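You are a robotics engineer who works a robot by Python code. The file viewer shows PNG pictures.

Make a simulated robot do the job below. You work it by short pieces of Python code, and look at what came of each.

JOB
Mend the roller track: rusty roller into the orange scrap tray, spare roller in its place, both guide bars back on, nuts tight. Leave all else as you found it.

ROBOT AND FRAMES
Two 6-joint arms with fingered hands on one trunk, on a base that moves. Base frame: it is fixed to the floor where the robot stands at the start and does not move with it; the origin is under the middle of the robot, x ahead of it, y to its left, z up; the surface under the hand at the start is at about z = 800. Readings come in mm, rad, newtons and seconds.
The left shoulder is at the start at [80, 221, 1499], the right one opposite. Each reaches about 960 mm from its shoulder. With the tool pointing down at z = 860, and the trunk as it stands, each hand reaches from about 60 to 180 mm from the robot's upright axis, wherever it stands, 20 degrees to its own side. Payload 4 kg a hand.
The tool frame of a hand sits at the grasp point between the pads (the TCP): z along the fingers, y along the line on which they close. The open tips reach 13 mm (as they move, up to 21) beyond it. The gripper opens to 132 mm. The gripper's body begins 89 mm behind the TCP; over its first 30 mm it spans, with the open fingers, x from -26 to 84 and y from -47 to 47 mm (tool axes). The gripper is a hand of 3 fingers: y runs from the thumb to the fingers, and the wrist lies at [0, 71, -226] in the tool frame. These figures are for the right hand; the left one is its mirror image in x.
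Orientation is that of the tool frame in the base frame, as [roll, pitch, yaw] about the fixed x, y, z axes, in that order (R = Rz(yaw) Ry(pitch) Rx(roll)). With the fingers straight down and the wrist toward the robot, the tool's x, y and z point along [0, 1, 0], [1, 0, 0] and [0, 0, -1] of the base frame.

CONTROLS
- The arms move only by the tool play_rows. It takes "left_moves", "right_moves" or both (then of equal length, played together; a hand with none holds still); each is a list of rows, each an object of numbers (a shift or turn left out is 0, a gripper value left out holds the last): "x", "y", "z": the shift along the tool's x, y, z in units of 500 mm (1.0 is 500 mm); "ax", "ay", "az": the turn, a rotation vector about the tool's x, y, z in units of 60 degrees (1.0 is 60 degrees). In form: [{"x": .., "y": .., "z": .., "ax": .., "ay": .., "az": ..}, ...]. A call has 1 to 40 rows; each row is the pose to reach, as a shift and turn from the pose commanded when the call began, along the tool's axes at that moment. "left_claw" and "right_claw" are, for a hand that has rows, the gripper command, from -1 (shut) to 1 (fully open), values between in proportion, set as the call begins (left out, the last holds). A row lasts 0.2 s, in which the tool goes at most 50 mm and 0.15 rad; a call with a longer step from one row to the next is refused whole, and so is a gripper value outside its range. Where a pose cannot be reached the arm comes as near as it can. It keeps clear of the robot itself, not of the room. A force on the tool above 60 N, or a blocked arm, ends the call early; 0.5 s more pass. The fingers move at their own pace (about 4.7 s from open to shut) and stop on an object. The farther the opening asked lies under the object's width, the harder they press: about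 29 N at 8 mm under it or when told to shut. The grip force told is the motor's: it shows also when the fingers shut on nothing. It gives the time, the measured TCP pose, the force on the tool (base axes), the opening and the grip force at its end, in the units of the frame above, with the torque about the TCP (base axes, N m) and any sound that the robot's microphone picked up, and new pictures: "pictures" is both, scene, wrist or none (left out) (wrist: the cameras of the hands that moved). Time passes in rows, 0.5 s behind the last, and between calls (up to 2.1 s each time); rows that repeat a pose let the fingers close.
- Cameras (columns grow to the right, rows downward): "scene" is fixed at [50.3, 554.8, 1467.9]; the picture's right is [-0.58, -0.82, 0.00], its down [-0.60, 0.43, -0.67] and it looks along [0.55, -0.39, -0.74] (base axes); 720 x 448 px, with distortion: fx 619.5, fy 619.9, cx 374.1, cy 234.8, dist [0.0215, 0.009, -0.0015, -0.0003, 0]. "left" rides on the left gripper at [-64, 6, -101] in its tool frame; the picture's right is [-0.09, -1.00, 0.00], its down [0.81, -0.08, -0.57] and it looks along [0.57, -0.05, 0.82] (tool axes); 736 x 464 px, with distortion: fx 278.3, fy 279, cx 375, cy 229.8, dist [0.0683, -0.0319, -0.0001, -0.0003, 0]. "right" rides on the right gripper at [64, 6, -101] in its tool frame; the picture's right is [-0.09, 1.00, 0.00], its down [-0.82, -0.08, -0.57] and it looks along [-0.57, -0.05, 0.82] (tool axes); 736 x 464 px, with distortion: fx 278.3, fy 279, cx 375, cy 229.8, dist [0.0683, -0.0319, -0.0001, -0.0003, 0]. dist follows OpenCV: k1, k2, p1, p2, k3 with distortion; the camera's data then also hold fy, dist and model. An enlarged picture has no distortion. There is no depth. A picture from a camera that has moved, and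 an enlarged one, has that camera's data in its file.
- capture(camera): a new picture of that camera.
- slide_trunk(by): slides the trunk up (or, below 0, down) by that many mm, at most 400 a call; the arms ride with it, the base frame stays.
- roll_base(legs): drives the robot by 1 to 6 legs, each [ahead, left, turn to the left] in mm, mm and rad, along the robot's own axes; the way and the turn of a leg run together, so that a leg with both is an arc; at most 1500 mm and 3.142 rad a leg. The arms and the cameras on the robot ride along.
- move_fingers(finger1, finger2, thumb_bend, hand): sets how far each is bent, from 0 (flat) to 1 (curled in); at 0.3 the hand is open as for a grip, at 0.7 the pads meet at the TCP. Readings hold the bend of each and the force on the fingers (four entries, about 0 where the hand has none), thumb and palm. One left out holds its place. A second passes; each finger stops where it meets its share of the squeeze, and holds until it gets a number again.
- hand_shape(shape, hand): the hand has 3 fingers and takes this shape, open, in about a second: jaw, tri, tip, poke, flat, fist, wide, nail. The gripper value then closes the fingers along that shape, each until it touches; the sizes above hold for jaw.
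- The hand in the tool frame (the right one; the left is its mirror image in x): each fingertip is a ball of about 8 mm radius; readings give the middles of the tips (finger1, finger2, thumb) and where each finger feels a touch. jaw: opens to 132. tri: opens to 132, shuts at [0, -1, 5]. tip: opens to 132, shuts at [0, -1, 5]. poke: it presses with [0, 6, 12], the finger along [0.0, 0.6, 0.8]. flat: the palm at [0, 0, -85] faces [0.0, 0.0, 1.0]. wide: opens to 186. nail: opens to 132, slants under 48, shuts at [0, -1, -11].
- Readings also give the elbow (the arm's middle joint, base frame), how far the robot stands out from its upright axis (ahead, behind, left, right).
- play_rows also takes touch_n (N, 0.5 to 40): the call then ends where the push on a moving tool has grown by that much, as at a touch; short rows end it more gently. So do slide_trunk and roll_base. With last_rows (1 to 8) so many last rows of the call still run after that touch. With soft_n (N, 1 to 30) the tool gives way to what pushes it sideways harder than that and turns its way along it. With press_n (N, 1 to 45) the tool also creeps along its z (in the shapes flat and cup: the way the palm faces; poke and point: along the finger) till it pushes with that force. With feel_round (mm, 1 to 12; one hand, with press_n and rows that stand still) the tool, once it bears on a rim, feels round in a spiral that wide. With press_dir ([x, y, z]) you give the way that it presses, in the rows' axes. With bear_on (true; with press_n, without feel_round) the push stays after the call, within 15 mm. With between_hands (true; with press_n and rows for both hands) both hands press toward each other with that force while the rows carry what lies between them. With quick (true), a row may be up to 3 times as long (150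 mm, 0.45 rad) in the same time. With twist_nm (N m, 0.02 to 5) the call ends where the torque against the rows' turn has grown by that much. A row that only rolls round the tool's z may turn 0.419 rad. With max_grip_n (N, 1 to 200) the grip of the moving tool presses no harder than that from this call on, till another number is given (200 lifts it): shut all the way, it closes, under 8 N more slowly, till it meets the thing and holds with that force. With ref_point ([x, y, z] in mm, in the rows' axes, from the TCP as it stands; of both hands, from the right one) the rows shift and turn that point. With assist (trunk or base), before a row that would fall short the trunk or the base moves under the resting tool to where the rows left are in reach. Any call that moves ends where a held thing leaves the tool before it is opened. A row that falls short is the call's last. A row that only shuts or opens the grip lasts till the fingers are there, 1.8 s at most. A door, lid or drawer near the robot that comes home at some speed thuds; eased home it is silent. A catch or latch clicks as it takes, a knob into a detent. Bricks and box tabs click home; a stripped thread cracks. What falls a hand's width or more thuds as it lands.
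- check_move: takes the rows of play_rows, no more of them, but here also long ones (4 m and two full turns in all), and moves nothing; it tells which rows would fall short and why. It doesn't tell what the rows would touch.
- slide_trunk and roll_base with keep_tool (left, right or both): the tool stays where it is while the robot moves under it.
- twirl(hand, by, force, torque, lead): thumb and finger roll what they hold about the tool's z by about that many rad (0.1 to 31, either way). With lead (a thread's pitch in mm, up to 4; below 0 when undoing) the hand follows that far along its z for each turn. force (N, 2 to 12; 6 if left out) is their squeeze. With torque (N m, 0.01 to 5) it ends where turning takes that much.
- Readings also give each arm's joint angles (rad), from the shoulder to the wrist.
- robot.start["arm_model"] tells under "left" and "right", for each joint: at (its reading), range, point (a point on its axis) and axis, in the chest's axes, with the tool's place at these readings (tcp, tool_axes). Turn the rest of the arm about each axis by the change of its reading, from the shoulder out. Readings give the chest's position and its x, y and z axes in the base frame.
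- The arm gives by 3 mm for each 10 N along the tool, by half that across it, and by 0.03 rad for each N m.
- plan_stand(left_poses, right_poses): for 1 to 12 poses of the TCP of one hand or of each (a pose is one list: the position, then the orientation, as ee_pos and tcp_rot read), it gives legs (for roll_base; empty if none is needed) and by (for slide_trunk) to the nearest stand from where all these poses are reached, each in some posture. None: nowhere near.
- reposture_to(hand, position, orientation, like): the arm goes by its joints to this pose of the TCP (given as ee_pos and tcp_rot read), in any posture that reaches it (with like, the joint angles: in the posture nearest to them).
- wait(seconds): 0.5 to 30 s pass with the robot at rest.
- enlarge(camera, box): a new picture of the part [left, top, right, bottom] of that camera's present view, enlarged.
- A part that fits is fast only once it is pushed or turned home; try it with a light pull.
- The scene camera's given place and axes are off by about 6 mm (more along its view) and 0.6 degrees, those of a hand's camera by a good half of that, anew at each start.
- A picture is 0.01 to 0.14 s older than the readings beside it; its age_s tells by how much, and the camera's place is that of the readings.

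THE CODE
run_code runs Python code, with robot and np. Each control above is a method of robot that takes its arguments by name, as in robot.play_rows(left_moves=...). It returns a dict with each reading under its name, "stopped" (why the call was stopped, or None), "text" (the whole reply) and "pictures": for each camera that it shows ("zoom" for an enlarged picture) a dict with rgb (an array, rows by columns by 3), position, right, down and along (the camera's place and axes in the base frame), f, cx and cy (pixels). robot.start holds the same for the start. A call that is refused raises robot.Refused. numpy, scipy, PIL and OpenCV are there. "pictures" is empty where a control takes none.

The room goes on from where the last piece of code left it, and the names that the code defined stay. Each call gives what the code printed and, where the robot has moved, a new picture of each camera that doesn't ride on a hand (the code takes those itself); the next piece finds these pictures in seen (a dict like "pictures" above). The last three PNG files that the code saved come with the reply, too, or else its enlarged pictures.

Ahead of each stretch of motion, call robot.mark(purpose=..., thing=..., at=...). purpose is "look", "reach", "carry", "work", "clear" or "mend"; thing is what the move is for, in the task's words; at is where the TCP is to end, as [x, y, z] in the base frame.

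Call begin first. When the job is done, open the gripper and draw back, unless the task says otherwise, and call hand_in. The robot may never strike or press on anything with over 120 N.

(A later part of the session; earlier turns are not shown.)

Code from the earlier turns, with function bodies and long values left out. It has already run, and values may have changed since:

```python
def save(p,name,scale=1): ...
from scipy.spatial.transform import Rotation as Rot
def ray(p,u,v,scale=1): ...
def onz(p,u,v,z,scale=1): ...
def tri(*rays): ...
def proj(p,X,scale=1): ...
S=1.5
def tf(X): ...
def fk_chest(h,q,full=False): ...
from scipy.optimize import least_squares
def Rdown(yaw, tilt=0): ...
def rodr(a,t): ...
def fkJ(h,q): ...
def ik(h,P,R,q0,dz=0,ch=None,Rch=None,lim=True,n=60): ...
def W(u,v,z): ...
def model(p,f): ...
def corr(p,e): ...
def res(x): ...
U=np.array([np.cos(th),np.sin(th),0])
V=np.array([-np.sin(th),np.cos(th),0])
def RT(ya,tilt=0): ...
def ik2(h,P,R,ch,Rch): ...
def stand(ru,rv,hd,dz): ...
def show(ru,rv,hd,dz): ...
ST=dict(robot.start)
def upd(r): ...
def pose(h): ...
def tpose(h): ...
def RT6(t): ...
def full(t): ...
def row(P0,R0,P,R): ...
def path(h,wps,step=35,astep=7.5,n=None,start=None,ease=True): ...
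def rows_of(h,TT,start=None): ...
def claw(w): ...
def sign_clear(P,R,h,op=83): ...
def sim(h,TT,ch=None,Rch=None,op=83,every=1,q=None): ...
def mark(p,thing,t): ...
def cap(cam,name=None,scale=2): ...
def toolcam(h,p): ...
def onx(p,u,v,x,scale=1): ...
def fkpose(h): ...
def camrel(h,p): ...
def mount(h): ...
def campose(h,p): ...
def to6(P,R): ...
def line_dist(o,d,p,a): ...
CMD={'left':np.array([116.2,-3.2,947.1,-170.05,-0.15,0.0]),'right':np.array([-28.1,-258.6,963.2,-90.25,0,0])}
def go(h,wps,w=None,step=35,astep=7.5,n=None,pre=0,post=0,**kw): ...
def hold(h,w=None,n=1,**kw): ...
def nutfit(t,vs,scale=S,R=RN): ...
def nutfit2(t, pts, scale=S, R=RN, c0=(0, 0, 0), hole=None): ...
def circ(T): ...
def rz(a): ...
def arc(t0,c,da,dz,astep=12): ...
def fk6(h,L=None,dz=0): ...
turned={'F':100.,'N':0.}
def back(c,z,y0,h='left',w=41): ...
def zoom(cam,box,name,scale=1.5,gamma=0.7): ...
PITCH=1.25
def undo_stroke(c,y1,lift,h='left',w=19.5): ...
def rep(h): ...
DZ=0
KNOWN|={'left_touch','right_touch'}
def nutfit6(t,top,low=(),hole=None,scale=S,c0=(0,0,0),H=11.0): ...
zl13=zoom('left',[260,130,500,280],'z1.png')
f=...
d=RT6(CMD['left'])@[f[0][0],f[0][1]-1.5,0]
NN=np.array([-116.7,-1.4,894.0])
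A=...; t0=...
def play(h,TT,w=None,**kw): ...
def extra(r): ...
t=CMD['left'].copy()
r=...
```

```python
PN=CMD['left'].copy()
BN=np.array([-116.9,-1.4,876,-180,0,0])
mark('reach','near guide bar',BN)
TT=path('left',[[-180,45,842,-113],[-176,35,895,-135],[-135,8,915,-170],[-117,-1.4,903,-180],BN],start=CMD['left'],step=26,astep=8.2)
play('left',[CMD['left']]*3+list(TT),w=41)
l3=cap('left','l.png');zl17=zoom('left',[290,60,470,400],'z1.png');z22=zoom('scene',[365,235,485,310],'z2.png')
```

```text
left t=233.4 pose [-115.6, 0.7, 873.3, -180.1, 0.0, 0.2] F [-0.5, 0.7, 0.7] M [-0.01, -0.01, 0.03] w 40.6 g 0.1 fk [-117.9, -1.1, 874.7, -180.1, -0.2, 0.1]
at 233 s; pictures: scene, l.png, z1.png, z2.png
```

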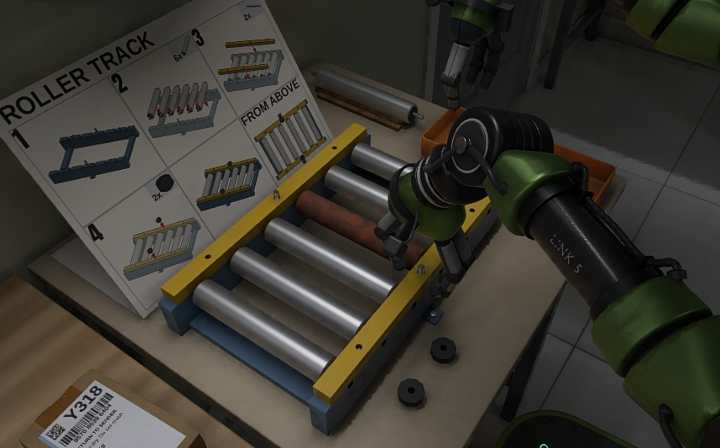

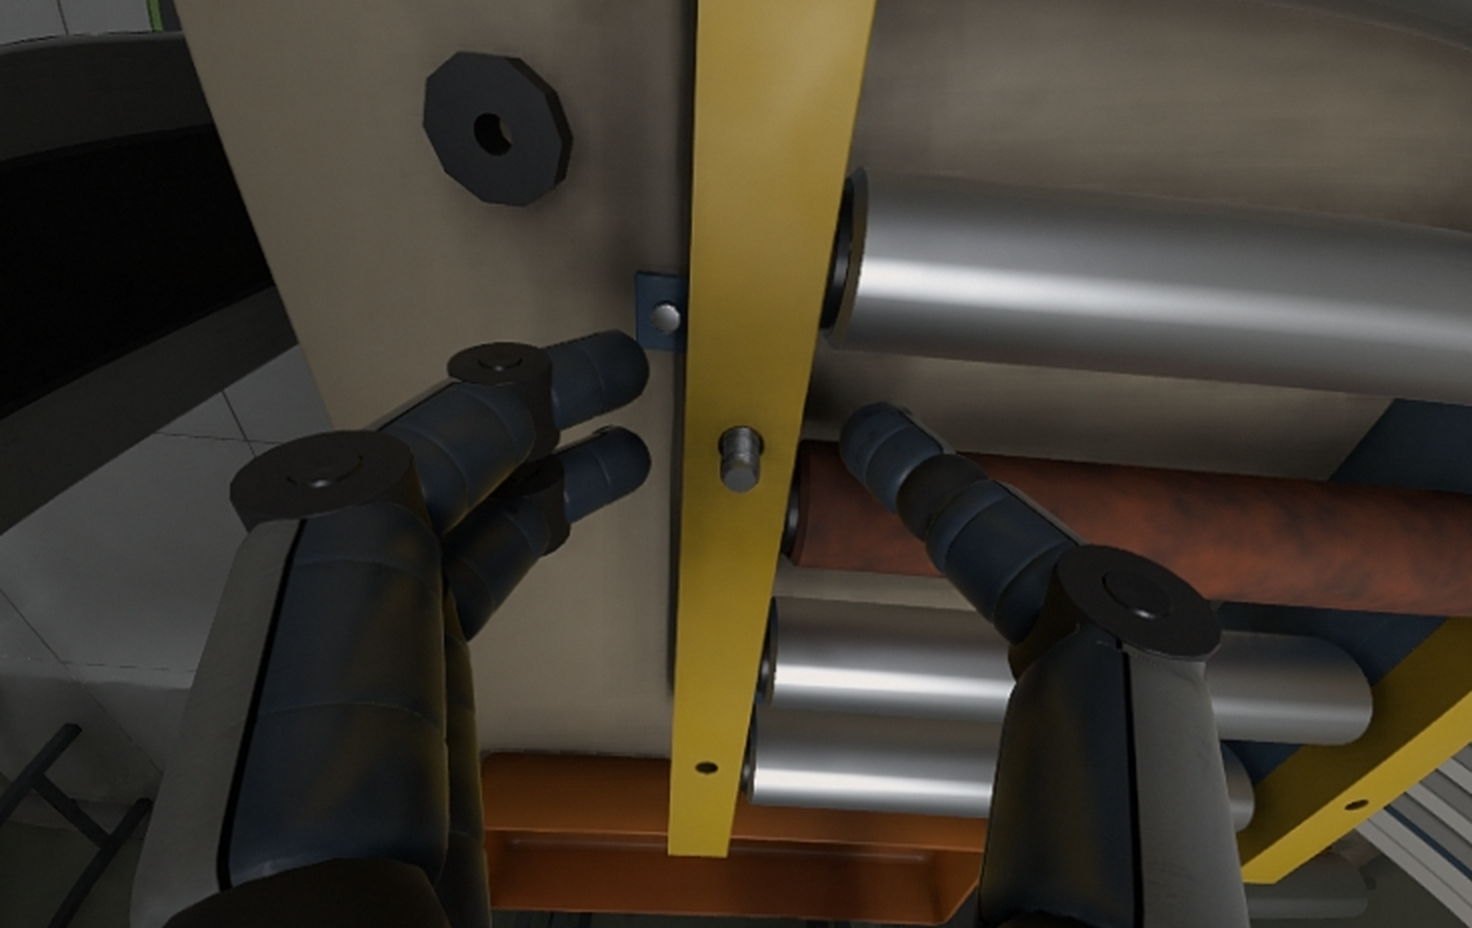

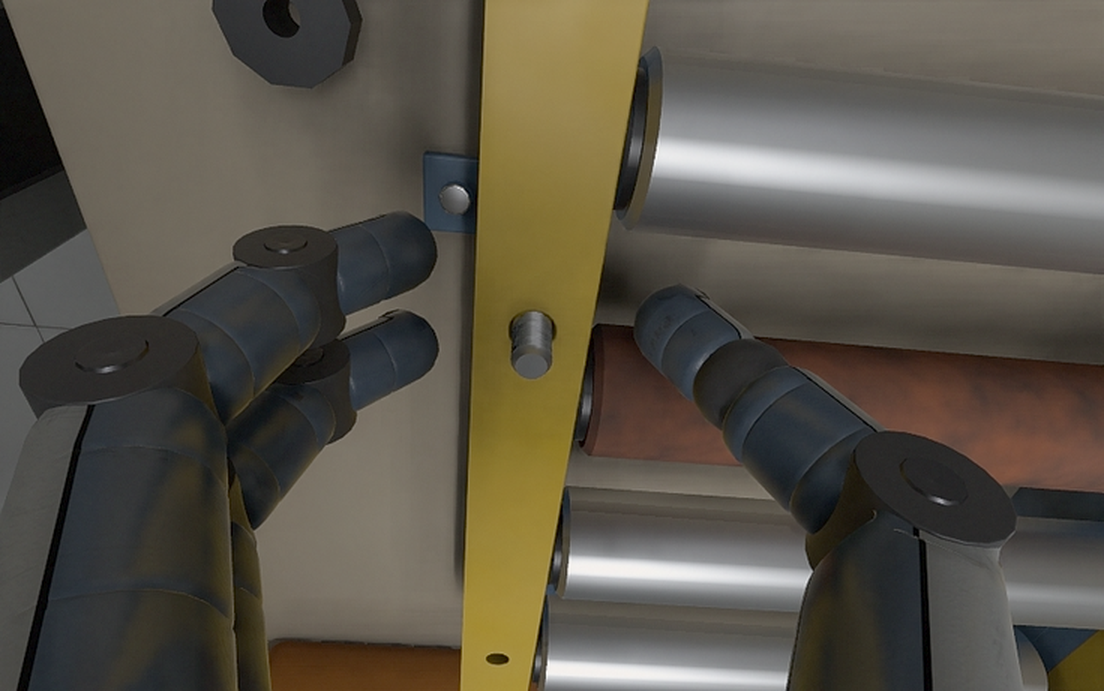

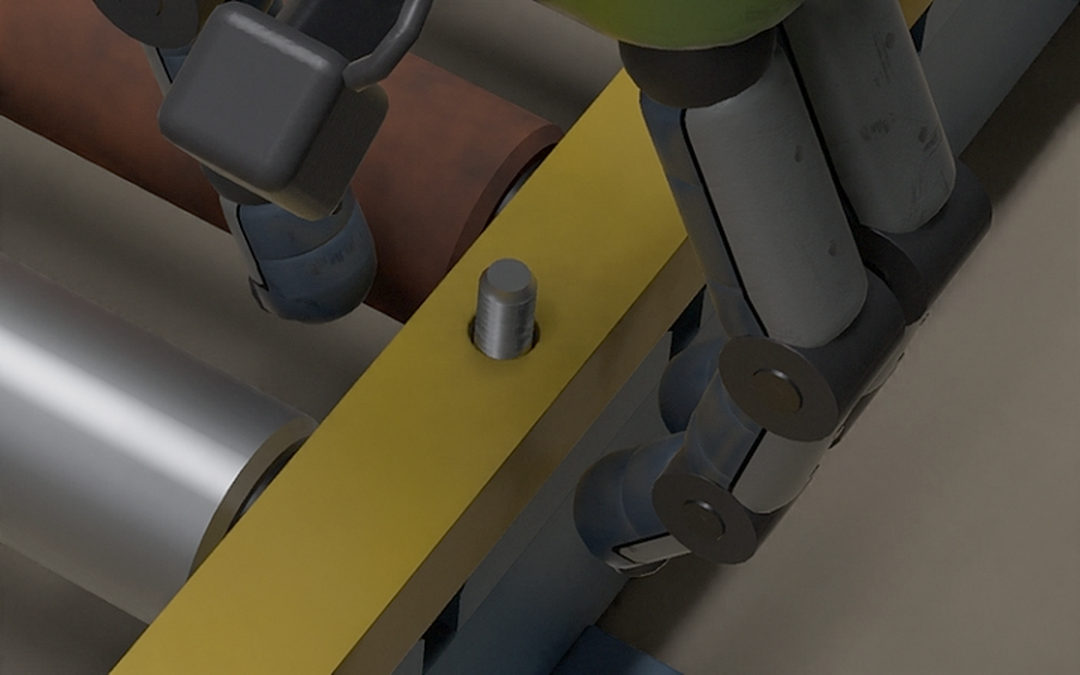

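```python
from scipy.ndimage import map_coordinates, gaussian_filter1d
def edge_pts(p,A,B,n=40,rad=4,chan=None,thr=4):
    # p: picture dict whose camera is given in the frame of A,B ; returns measured edge pixels
    img=np.asarray(p['rgb'],float);out=[]
    A=np.array(A,float);B=np.array(B,float)
    for s in np.linspace(0,1,n):
        X=A+(B-A)*s
        if (X-p['position'])@p['along']<20:continue
        c=X-p['position']
        if abs(c@p['right'])/(c@p['along'])>1.35 or abs(c@p['down'])/(c@p['along'])>0.85:continue
        uv=proj(p,[X,X+(B-A)*1e-3]);d=uv[1]-uv[0];d/=np.linalg.norm(d);nn=np.array([-d[1],d[0]]);uv=uv[0]
        if not(rad+3<uv[0]<img.shape[1]-rad-3 and rad+3<uv[1]<img.shape[0]-rad-3):continue
        ts=np.arange(-rad-2,rad+2.01,.25);pr=0
        for k in (-1.5,0,1.5):
            P=uv+ts[:,None]*nn+k*d;pr=pr+np.stack([map_coordinates(img[...,c],[P[:,1],P[:,0]],order=1) for c in range(3)],1)/3
        g=gaussian_filter1d(pr,2.5,axis=0,order=1)*4
        g=np.linalg.norm(g,axis=1) if chan is None else np.abs(g@np.array(chan,float))
        i=8+np.argmax(g[8:-8])
        if g[i]<thr or g[i-1]>g[i] or g[i+1]>g[i]:continue
        o=0.5*(g[i-1]-g[i+1])/(g[i-1]-2*g[i]+g[i+1]-1e-9);out.append(uv+(ts[i]+o*.25)*nn)
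    return np.array(out)
def camin(h,p,t6):
    # camera dict expressed in an object frame (u,v,z), the tool being at t6 in that frame
    mp,mR=mount(h);R=Rot.from_euler('xyz',[180-t6[4],t6[5],t6[3]+90],degrees=True).as_matrix()
    q={k:v for k,v in p.items()};q['position']=np.array(t6[:3])+R@(mp+MOFF[h]);q['right'],q['down'],q['along']=(R@mR).T;return q
MOFF={'left':np.array([0,-1.5,0.]),'right':np.zeros(3)}
def fitpose(h,t0,pts=(),lines=(),it=3,prior=(5,5,5,2,2,2),rad=4,verbose=True):
    # pts: (pic,u,v,scale,X); lines: (pic,A,B[,chan])
    t0=full(t0);t=t0.copy()
    for k in range(it if lines else 1):
        M=[]
        if k>0 or not pts:
            for L in lines:
                e=edge_pts(camin(h,L[0],t),L[1],L[2],rad=rad if k<it-1 else 2,chan=L[3] if len(L)>3 else None)
                if len(e):
                    tc=dict(L[0]);tc.update(position=np.zeros(3),right=np.array([1.,0,0]),down=np.array([0,1.,0]),along=np.array([0,0,1.]))
                    M.append((L,np.array([ray(tc,*uv)[1] for uv in e])))
        def f(x):
            r=[(proj(camin(h,p,x),X,s)[0]-[u,v])/s/p['f']*278/0.25 for p,u,v,s,X in pts]
            for L,D in M:
                c=camin(h,L[0],x);n=np.cross(np.array(L[1])-c['position'],np.array(L[2])-c['position']);n/=np.linalg.norm(n)
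                r.append(D@np.array([c['right'],c['down'],c['along']])@n*278/0.5)
            r.append((x-t0)/np.array(prior));return np.concatenate(r)
        s=least_squares(f,t,loss='soft_l1' if k>0 or not pts else 'linear');t=s.x
    if verbose:print('fit',t.round(2).tolist(),'rms',np.sqrt(np.mean(s.fun**2)).round(2),'sd',np.sqrt(np.diag(np.linalg.inv(s.jac.T@s.jac))).round(2).tolist(),[len(m[1]) for m in M],'pt res',(s.fun[:2*len(pts)]*.25).round(1).tolist())
    return t
A_=117.;ZB=879.2;YC=[.5,.5,-1]
pts=[(l3,741,444,2,[-A_,0,ZB]),(l3,707,768,2,[-A_,-132,ZB]),(l3,668,855,2,[-A_-12,-200,ZB]),(l3,727,857,2,[-A_+12,-200,ZB]),(l3,1357,805,2,[A_,-132,ZB]),(zl17,533,329,S,[-A_,0,ZB]),(zl17,497.5,659,S,[-A_,-132,ZB])]
lines=[(l3,[-A_-12,60,ZB],[-A_-12,-195,ZB],YC),(l3,[-A_+12,60,ZB],[-A_+12,-195,ZB],YC)]
tb=fitpose('left',CMD['left'],pts,lines)
c=camin('left',zl17,tb);print([onz(c,531,363,z,S) for z in (891,892,893)])
c=camin('left',l3,tb);print('table edge',onz(c,180,15,805.8,2),onz(c,331,425,805.8,2),'nut',onz(c,492,134,823.3,2))
```

```text
fit [-116.46, 0.97, 876.86, -179.7, 0.07, 0.28] rms 0.46 sd [0.03, 0.16, 0.22, 0.02, 0.04, 0.06] [40, 40] pt res [-0.2, 0.1, -0.3, -0.1, -0.4, -0.1, -0.3, 0.1, 0.0, -0.0, -0.7, -0.1, -0.3, -0.0]
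[array([-116.9,    0.1,  891. ]), array([-117. ,    0.8,  892. ]), array([-117. ,    1.5,  893. ])]
table edge [-257.5   60.3  805.8] [-257.9  -54.2  805.8] nut [-180.7   44.7  823.3]
at 233 s; pictures: none, as the robot has not moved
```

```python
BN=np.array([-117.2,-2.0,876,-180.2,0,0])
play('left',[BN]*5,w=12);print(ST['left_fingertips'],ST['left_finger forces'],ST.get('left_touch'))
l4=cap('left')
def barlines(p,u0,z=ZB): return [(p,[u0-12,60,z],[u0-12,22,z],YC),(p,[u0+12,60,z],[u0+12,22,z],YC),(p,[u0-12,-45,z],[u0-12,-195,z],YC),(p,[u0+12,-45,z],[u0+12,-195,z],YC),(p,[u0-10,-200,z],[u0+10,-200,z],[0,1,0])]
tb4=fitpose('left',tb+[-.3,-.6,0,-.2,0,0],(),barlines(l4,-A_),prior=(3,.5,3,2,2,2))
mark('carry','near guide bar',[-222,-2,820])
t=BN.copy();t[2]+=9
r=go('left',[t],step=3,touch_n=14,post=2)
print(ST['left_fingertips'],ST['left_finger forces'])
l5=cap('left','l.png');z23=zoom('scene',[280,325,440,425],'z1.png');z24=zoom('scene',[430,165,550,245],'z2.png')
tb5=fitpose('left',tb4,(),barlines(l5,-A_),prior=(3,.5,3,2,2,2))
```

```text
>> left_mean force [-0.14, 0.13, -0.15]
  >> right_mean force [0.08, 0.12, 0.1]
left t=235.1 pose [-116.1, 0.5, 872.4, -180.0, 0.0, 0.2] F [-0.3, 0.5, 0.8] M [0.04, 0.01, 0.02] w 21.6 g 29.1 fk [-118.0, -1.8, 874.3, -180.1, -0.2, 0.1]
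[[-11.8, 17.8, 5.1], [12.1, 18.0, 5.1], [0.3, -16.4, 2.4]] [13.7, 13.0, 0.0, 0.1, 25.7, 0.0] [[-10.8, 12.5, 4.8], [11.7, 13.5, 4.2], [-0.6, -10.5, 3.4]]
fit [-115.94, 0.35, 874.45, -179.62, 3.22, 0.13] rms 0.19 sd [0.05, 0.47, 0.14, 0.02, 0.82, 0.06] [40, 40, 40, 40, 40] pt res []
  >> left_mean force [0.32, 0.32, -1.87]
  >> right_mean force [-0.06, -0.04, -0.27]
left t=236.7 pose [-115.9, -0.7, 882.0, -180.0, 0.0, 0.1] F [0.5, 0.4, -2.4] M [0.01, -0.04, 0.0] w 21.6 g 29.2 fk [-117.8, -2.7, 883.8, -180.0, -0.3, 0.1]
[[-11.8, 17.8, 5.1], [12.1, 18.0, 5.1], [0.3, -16.4, 2.4]] [13.4, 13.0, 0.1, 0.0, 26.2, 0.0]
fit [-115.96, 0.39, 874.45, -179.46, 3.59, 0.04] rms 0.14 sd [0.05, 0.47, 0.14, 0.02, 0.77, 0.06] [40, 40, 40, 40, 40] pt res []
at 237 s; pictures: scene, l.png, z1.png, z2.png
```

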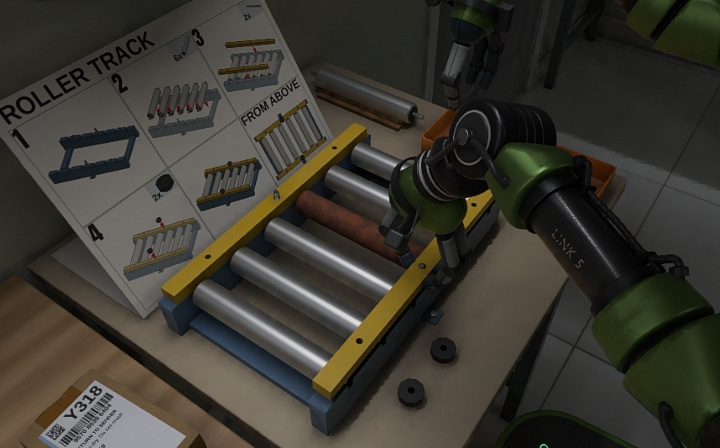

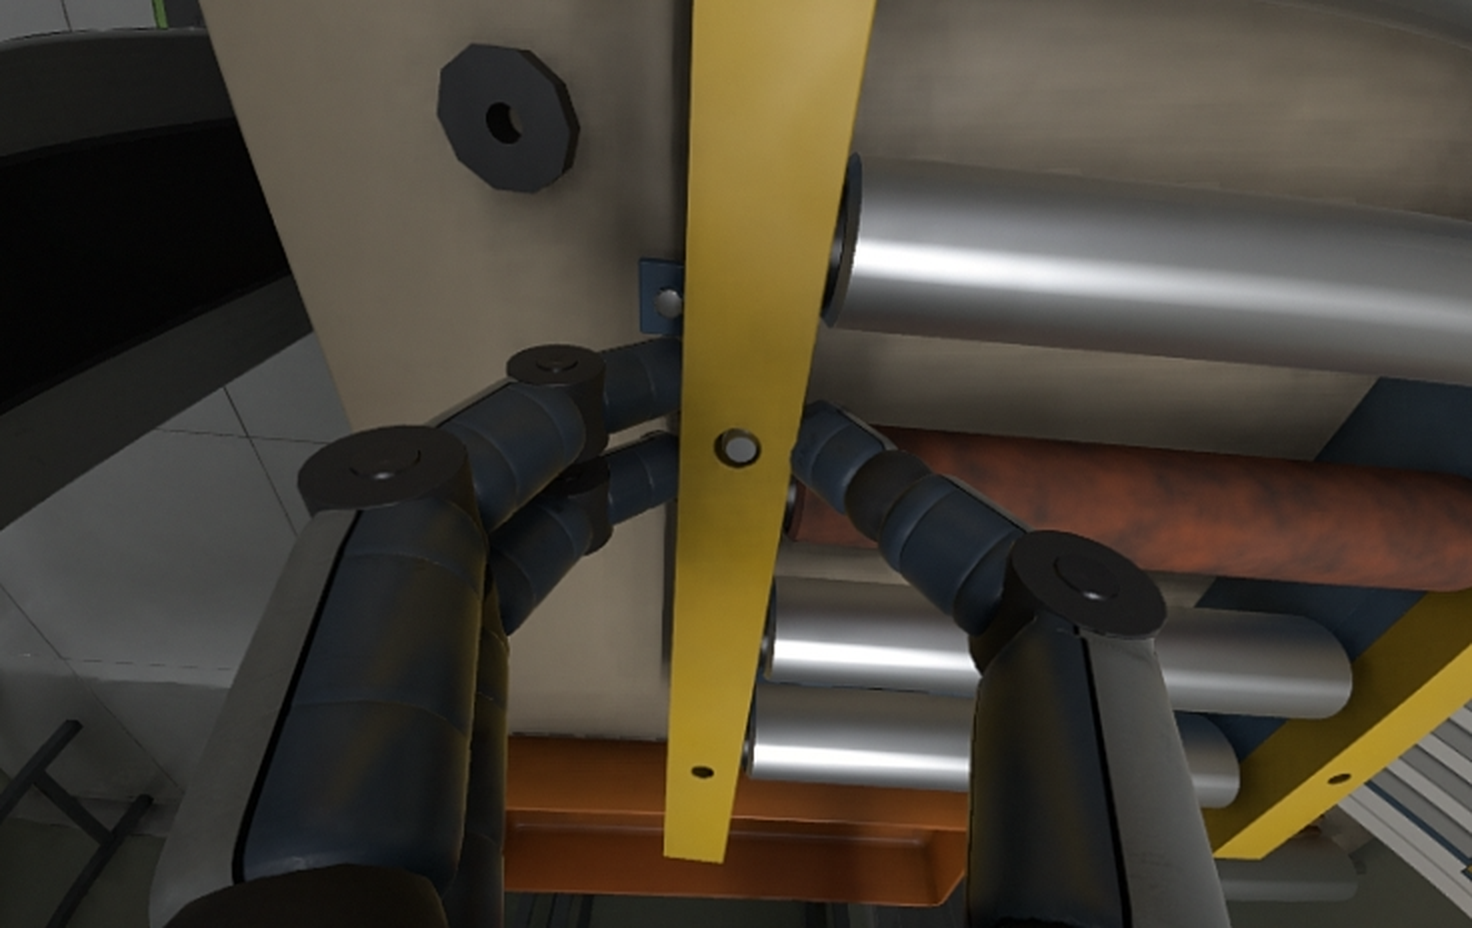

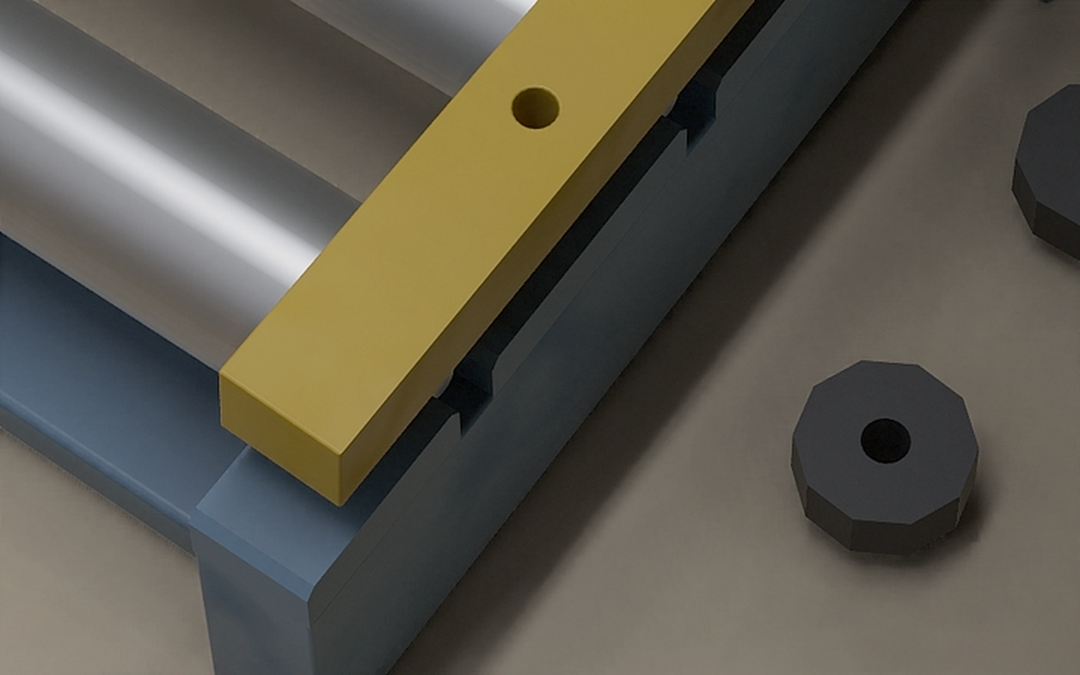

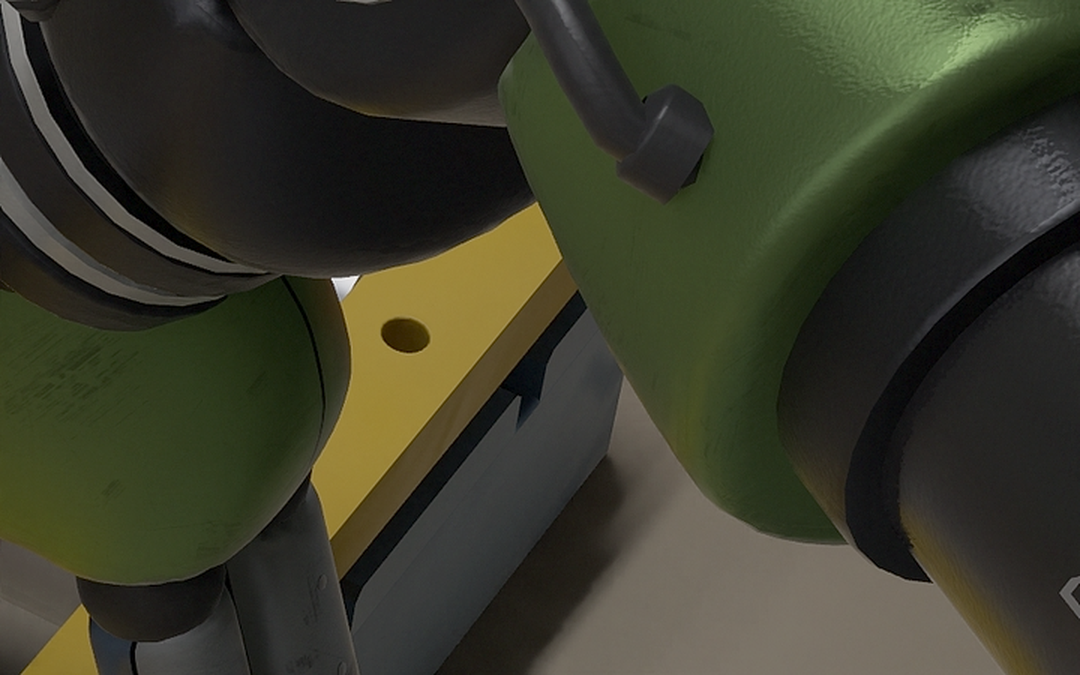

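```python
t=BN.copy();t[2]+=35
r=go('left',[t],step=5,touch_n=10,ease=False)
l6=cap('left','l.png');z25=zoom('scene',[280,325,440,425],'z1.png');z26=zoom('scene',[365,235,485,310],None);fkBN=fk6('left')
tb6=fitpose('left',tb4,(),barlines(l6,-A_),prior=(3,.5,3,2,2,2))
TT=path('left',[[-122,-2,920,-180.2],[-175,-2,918,-180.2],[-218,-2,880,-180.2],[-222,-2,829,-180.2]],start=CMD['left'],step=22)
q=sim('left',TT,every=3);cm=robot.check_move(left_moves=rows_of('left',TT,CMD['left']));print(cm['text'])
if not r['stopped'] and 'every row is in reach' in cm['text'] and abs(tb6[5])<1:
    play('left',TT)
    r=go('left',[[-222,-2,812,-180.2]],step=2.5,ease=False,touch_n=3.5)
    l7=cap('left','l2.png')
```

```text
left t=238.6 pose [-116.5, -2.1, 908.1, -180.0, 0.0, 0.1] F [-0.4, 0.4, -1.5] M [0.03, 0.01, 0.0] w 21.7 g 29.0 fk [-119.0, -2.7, 909.8, -180.1, -0.2, 0.1]
fit [-116.31, 0.34, 874.65, -179.5, 3.0, 0.17] rms 0.17 sd [0.05, 0.47, 0.14, 0.02, 0.77, 0.06] [40, 40, 40, 40, 40] pt res []
0 [-121.3   -2.   919.8 -180.2    0.     0. ] e=0 [-0.63, -0.3, 2.03, -0.39, -1.14, -2.51] sign 226
3 [-180.1   -2.   917.  -180.2    0.     0. ] e=0 [-0.78, -0.43, 2.11, -0.48, -1.16, -2.34] sign 279
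6 [-218.7   -2.   876.  -180.2    0.     0. ] e=0 [-0.91, -0.5, 2.03, -0.57, -1.1, -2.14] sign 305
9 [-222.    -2.   829.  -180.2    0.     0. ] e=0 [-0.92, -0.48, 1.88, -0.62, -1.0, -2.04] sign 302
every row is in reach
left fingertips at the last pose, as now bent (base frame): [[294.0, 189.0, 821.0], [302.0, 166.0, 821.0], [331.0, 190.0, 823.0]]
left t=241.0 pose [-219.9, -1.8, 827.2, -180.0, 0.0, 0.2] F [-1.2, 0.2, -1.3] M [-0.02, 0.02, 0.01] w 21.9 g 28.5 fk [-222.1, -4.0, 827.2, -180.0, -0.1, 0.1]
STOPPED stopped in row 8 (left hand): the force on the tool changed by as much as was asked; the commanded pose now lies on the row's line, as far along as the tool got
CMD [-222.    -2.   817.7 -180.2    0.     0. ]
left t=243.2 pose [-220.4, -1.0, 815.8, -180.0, 0.0, 0.1] F [-0.3, 0.2, -0.4] M [0.01, -0.04, 0.0] w 21.5 g 29.3 fk [-222.7, -1.8, 816.1, -180.1, -0.2, 0.1]
at 243 s; pictures: scene, l.png, z1.png, l2.png
```

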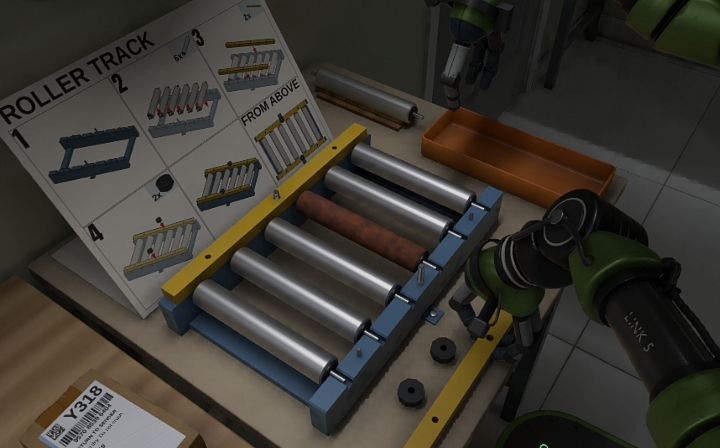

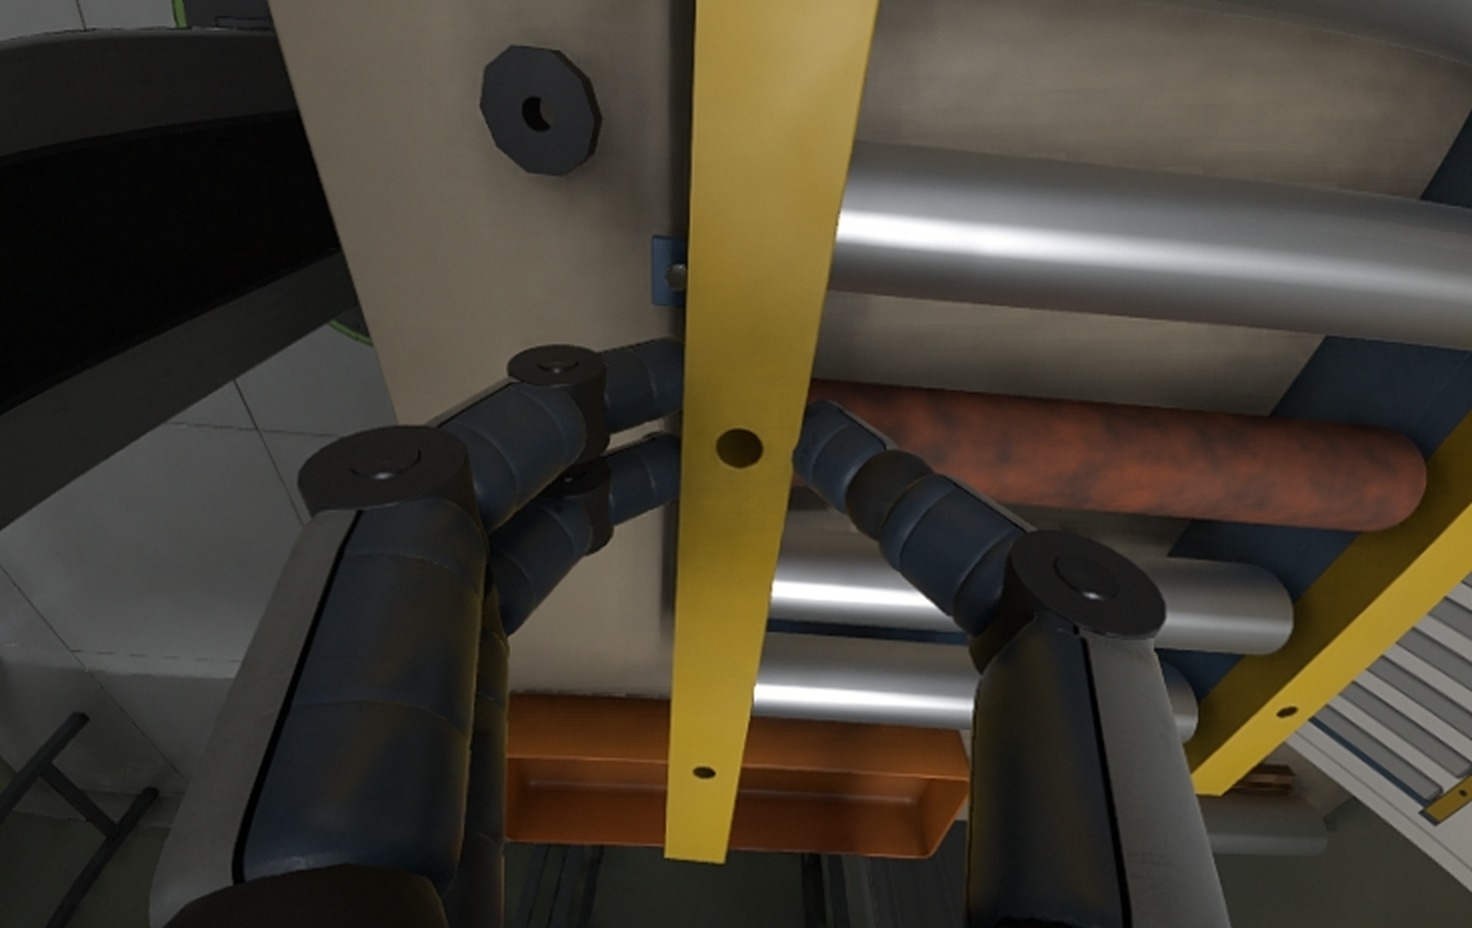

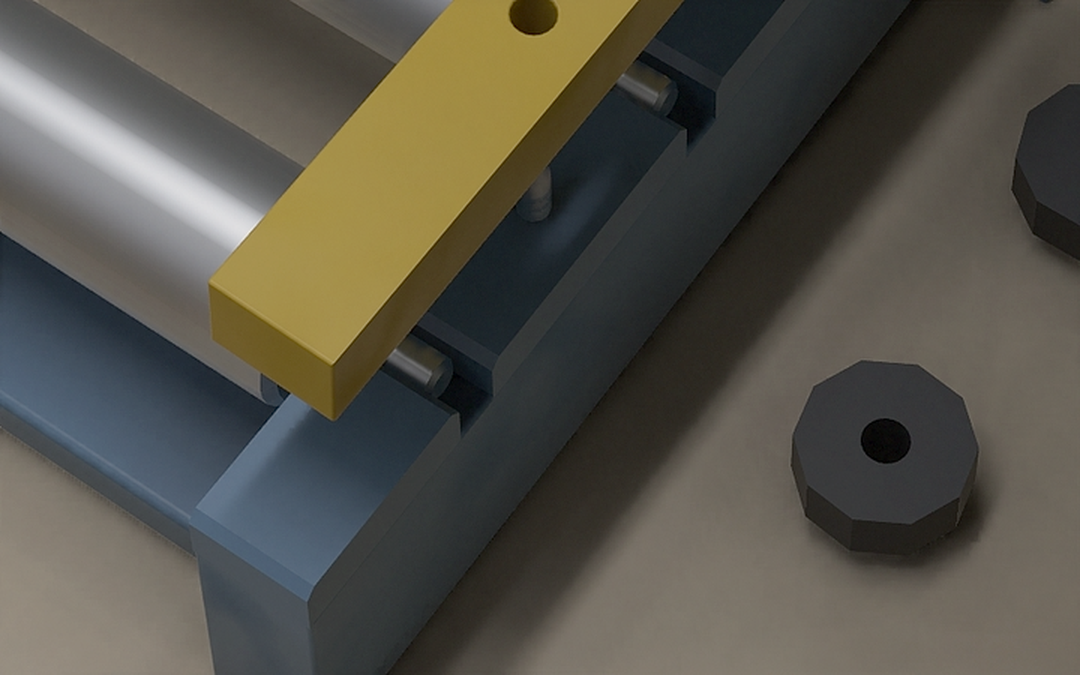

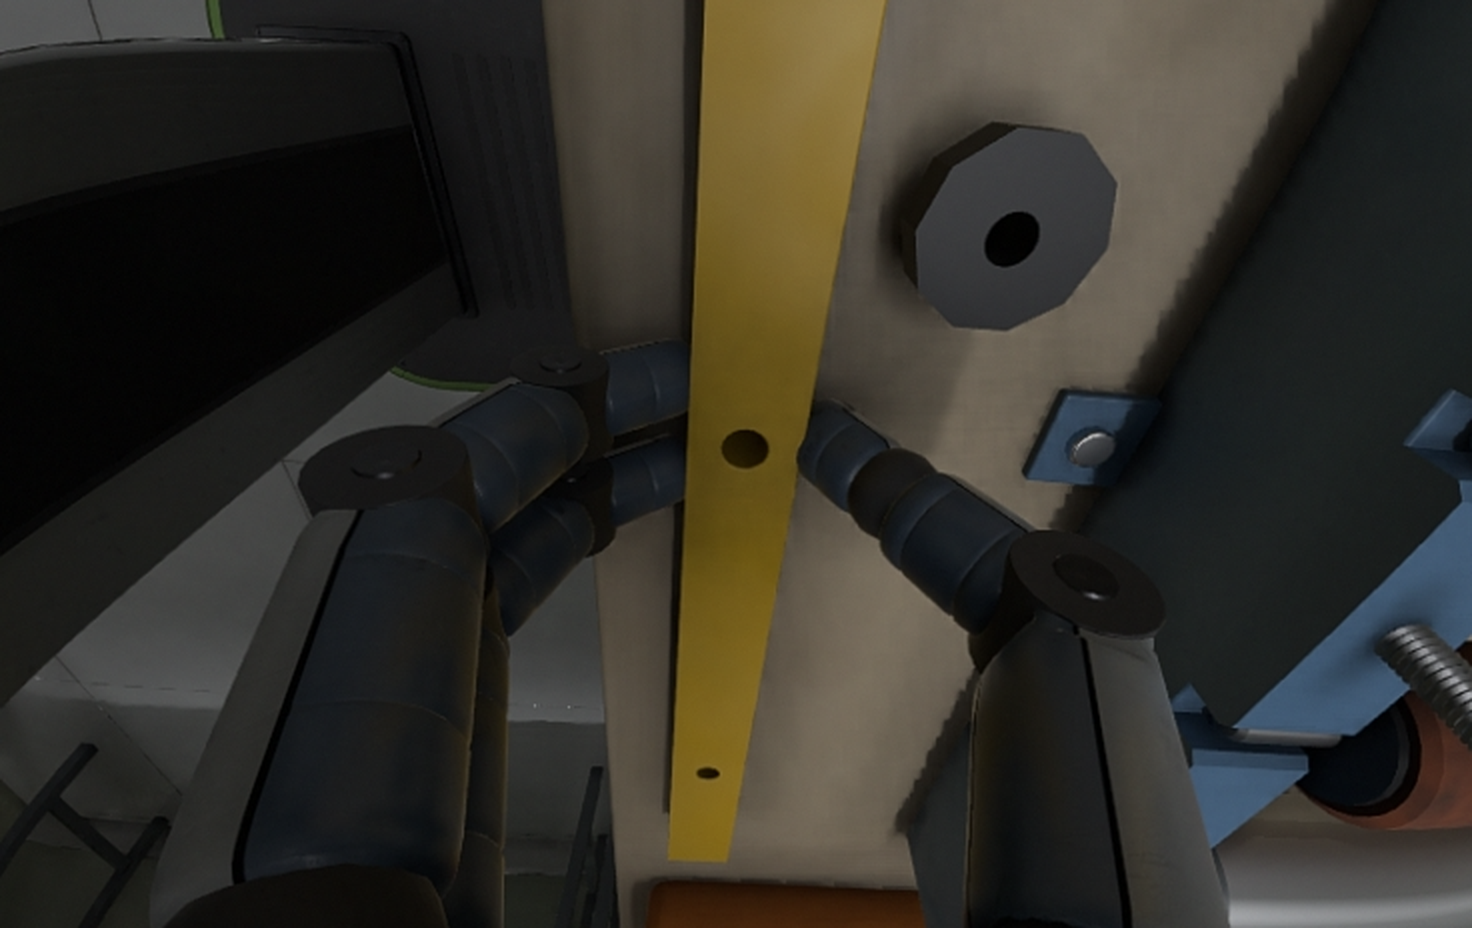

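```python
PB=CMD['left'].copy()
z27=zoom('scene',[365,235,485,310],'z1.png');z28=zoom('scene',[280,325,440,425],None);z29=zoom('scene',[430,165,550,245],None)
BF=np.array([116.7,-2.0,878,-180.2,3.3,0])
mark('reach','far guide bar',BF)
TT=path('left',[[-222,-2,845,-180.2],[-205,-2,905,-180.2],[-140,-2,925,-180.2,1],[70,-2,925,-180.2,3],[116.7,-2,908,-180.2,3.3],[116.7,-2,886,-180.2,3.3]],start=CMD['left'],step=34)
play('left',[CMD['left']]*3+list(TT),w=38)
l8=cap('left','l.png');z30=zoom('scene',[215,155,335,230],'z2.png')
```

```text
left t=248.2 pose [116.6, -2.1, 887.2, -180.2, 3.4, 0.0] F [0.0, 0.6, -0.1] M [0.0, -0.02, 0.02] w 37.5 g 0.1 fk [113.5, -3.2, 888.2, -180.1, 3.2, -0.0]
at 248 s; pictures: scene, z1.png, l.png, z2.png
```

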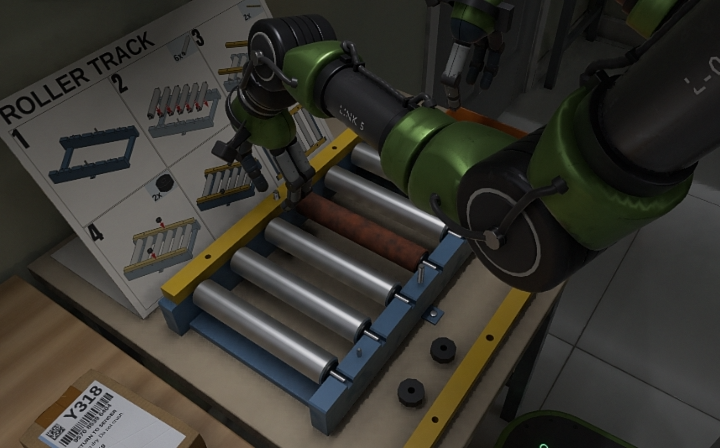

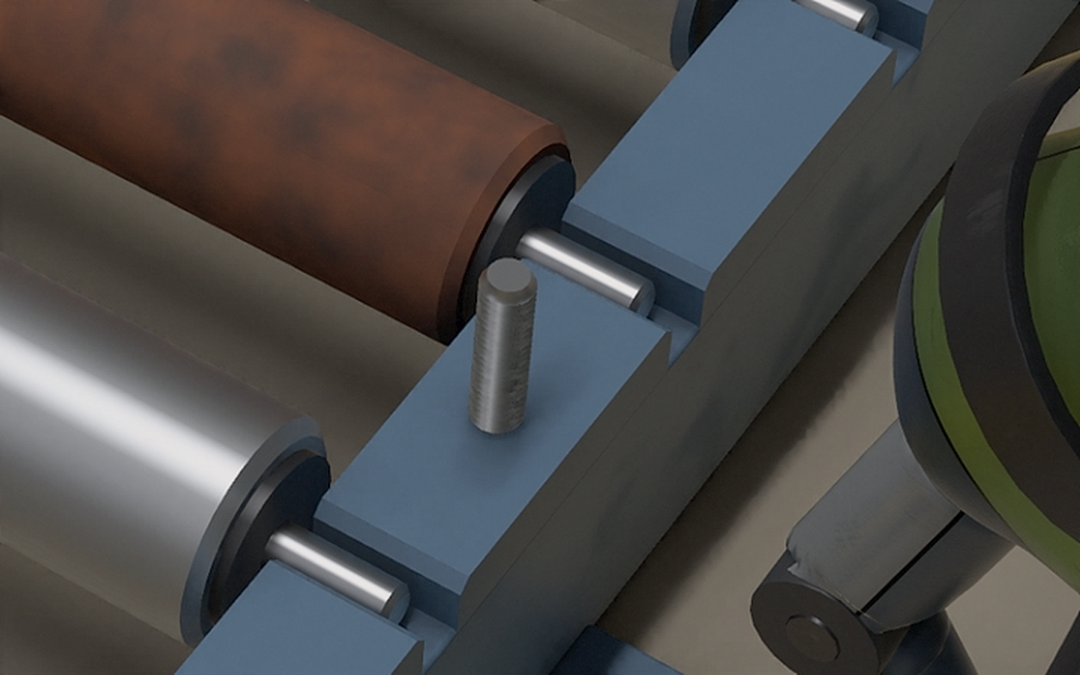

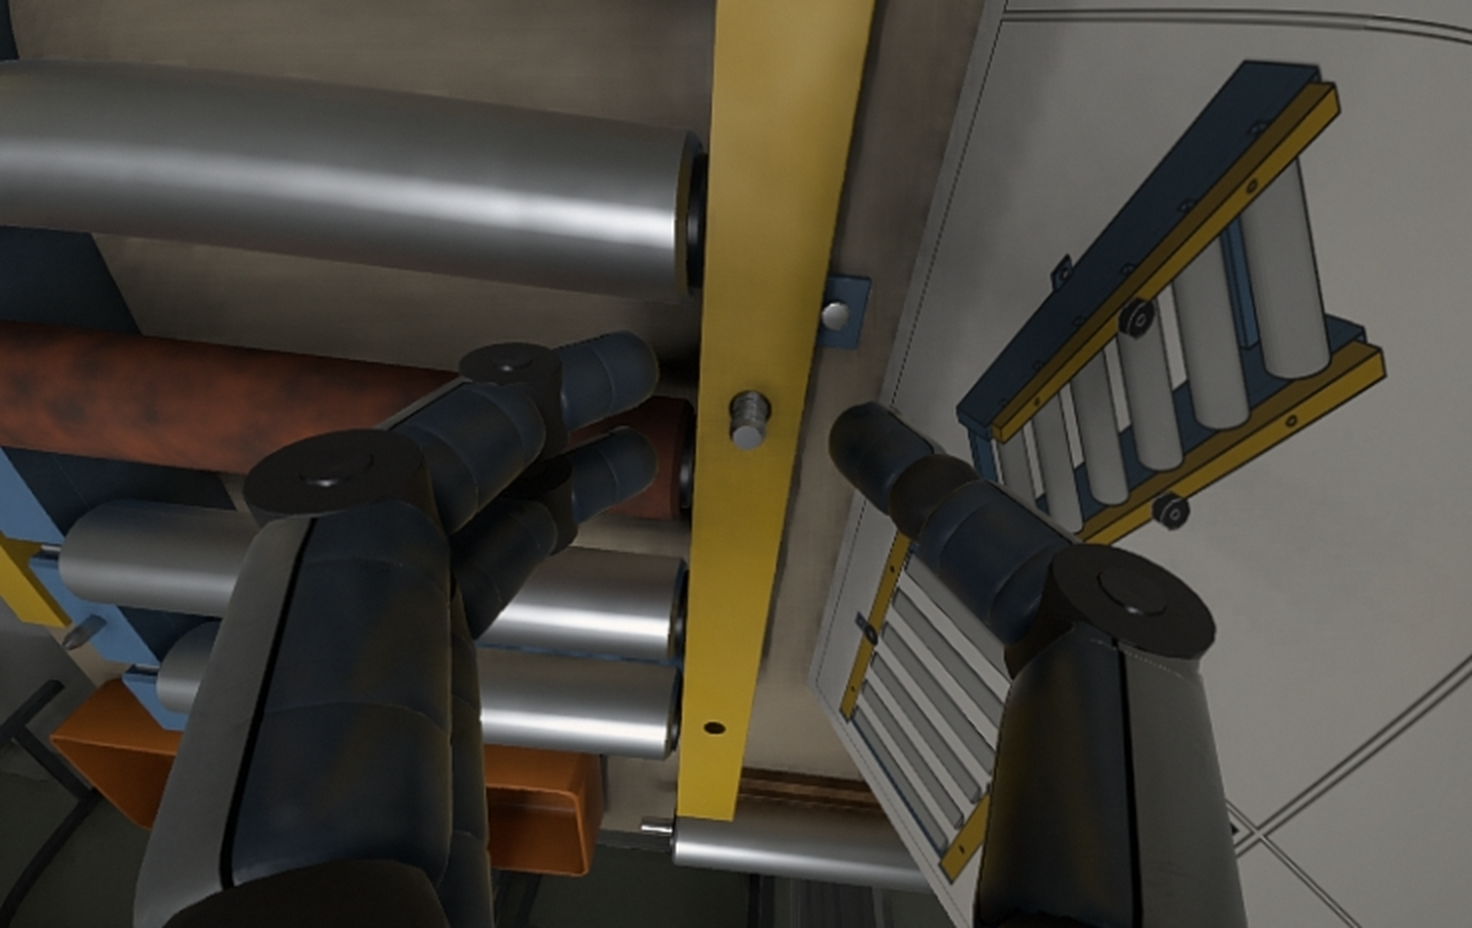

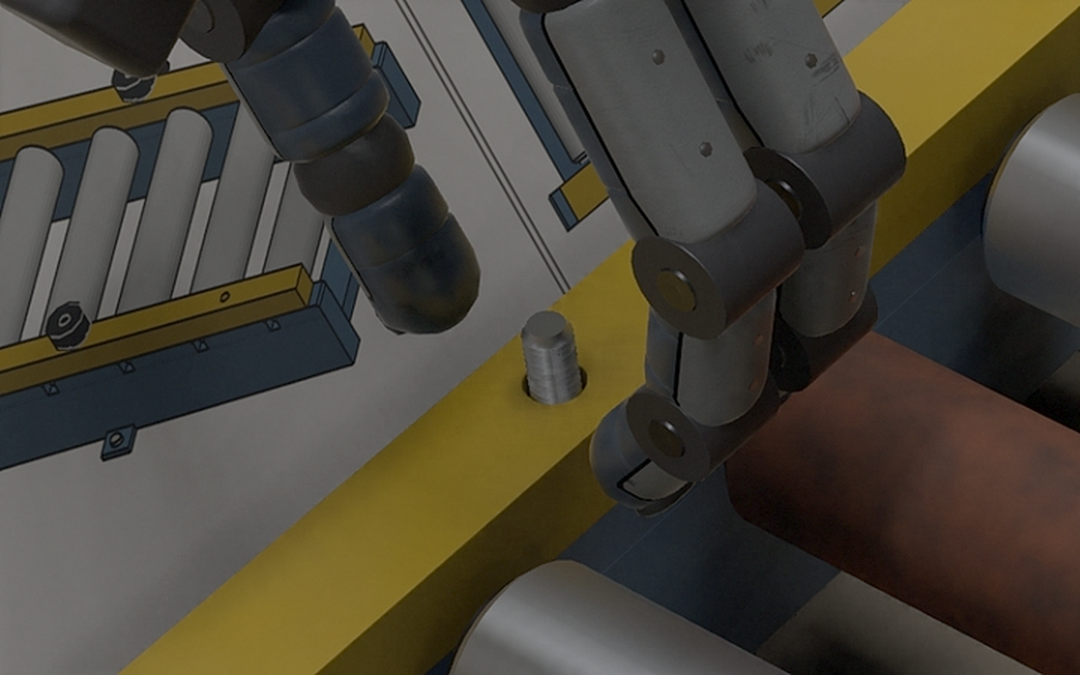

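```python
pts=[(l8,750,410,2,[A_,0,ZB]),(l8,714.5,727.5,2,[A_,-132,ZB]),(l8,677,816,2,[A_-12,-200,ZB]),(l8,735,821,2,[A_+12,-200,ZB]),(l8,748,436,2,[A_,0,891.])]
tb8=fitpose('left',CMD['left'],pts,barlines(l8,A_),prior=(5,5,5,2,.3,2))
```

```text
fit [116.32, -0.61, 889.5, -179.74, 3.03, 0.13] rms 0.55 sd [0.08, 0.2, 0.18, 0.02, 0.38, 0.05] [40, 40, 40, 40, 40] pt res [-0.2, -0.6, -0.2, 0.2, -0.5, -0.5, -1.4, -0.2, -0.7, 0.2]
at 248 s; pictures: none, as the robot has not moved
```

```python
BF=np.array([118.0,-1.4,874.6,-180.1,3.3,0])
r=go('left',[BF],step=3,touch_n=3,ease=False,w=32)
if r['stopped']: BF=CMD['left'].copy();BF[2]+=0.7
l9=cap('left');tb9=fitpose('left',tb8+(BF-[116.7,-2,886,-180.2,3.3,0]),(),barlines(l9,A_),prior=(3,.5,3,2,.3,2))
play('left',[BF]*4,w=12);print(ST['left_fingertips'],ST['left_finger forces'],ST.get('left_touch'))
l10=cap('left','l.png');tb10=fitpose('left',tb9,(),barlines(l10,A_),prior=(3,.5,3,2,2,2));z30=zoom('scene',[215,155,335,230],'z2.png')
```

```text
left t=249.8 pose [120.0, -0.1, 874.0, -180.2, 3.4, 0.0] F [-0.2, -0.0, -0.3] M [-0.01, 0.01, 0.02] w 31.2 g 0.1 fk [116.0, -1.1, 875.2, -180.2, 3.2, 0.0]
fit [118.77, 0.16, 876.43, -179.7, 3.05, 0.2] rms 0.18 sd [0.02, 0.51, 0.14, 0.02, 0.28, 0.07] [40, 40, 40, 40, 40] pt res []
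  >> left_mean force [-0.18, 0.02, -0.09]
  >> right_mean force [-0.12, 0.08, -0.05]
left t=251.3 pose [119.7, -0.1, 873.7, -180.2, 3.4, 0.0] F [-0.1, 0.4, -0.3] M [0.01, -0.01, 0.0] w 21.2 g 29.2 fk [115.1, -2.0, 874.9, -180.3, 3.2, 0.0]
[[-12.2, 17.7, 5.3], [11.6, 18.3, 4.6], [0.3, -16.6, 3.2]] [12.9, 14.1, 0.0, 0.0, 26.7, 0.1] [[-12.2, 12.6, 3.7], [11.6, 13.5, 5.4], [-0.5, -10.5, 3.1]]
fit [118.29, 0.27, 875.52, -179.75, 4.91, 0.12] rms 0.19 sd [0.04, 0.49, 0.16, 0.02, 0.8, 0.06] [40, 40, 40, 40, 40] pt res []
at 251 s; pictures: scene, l.png, z2.png
```

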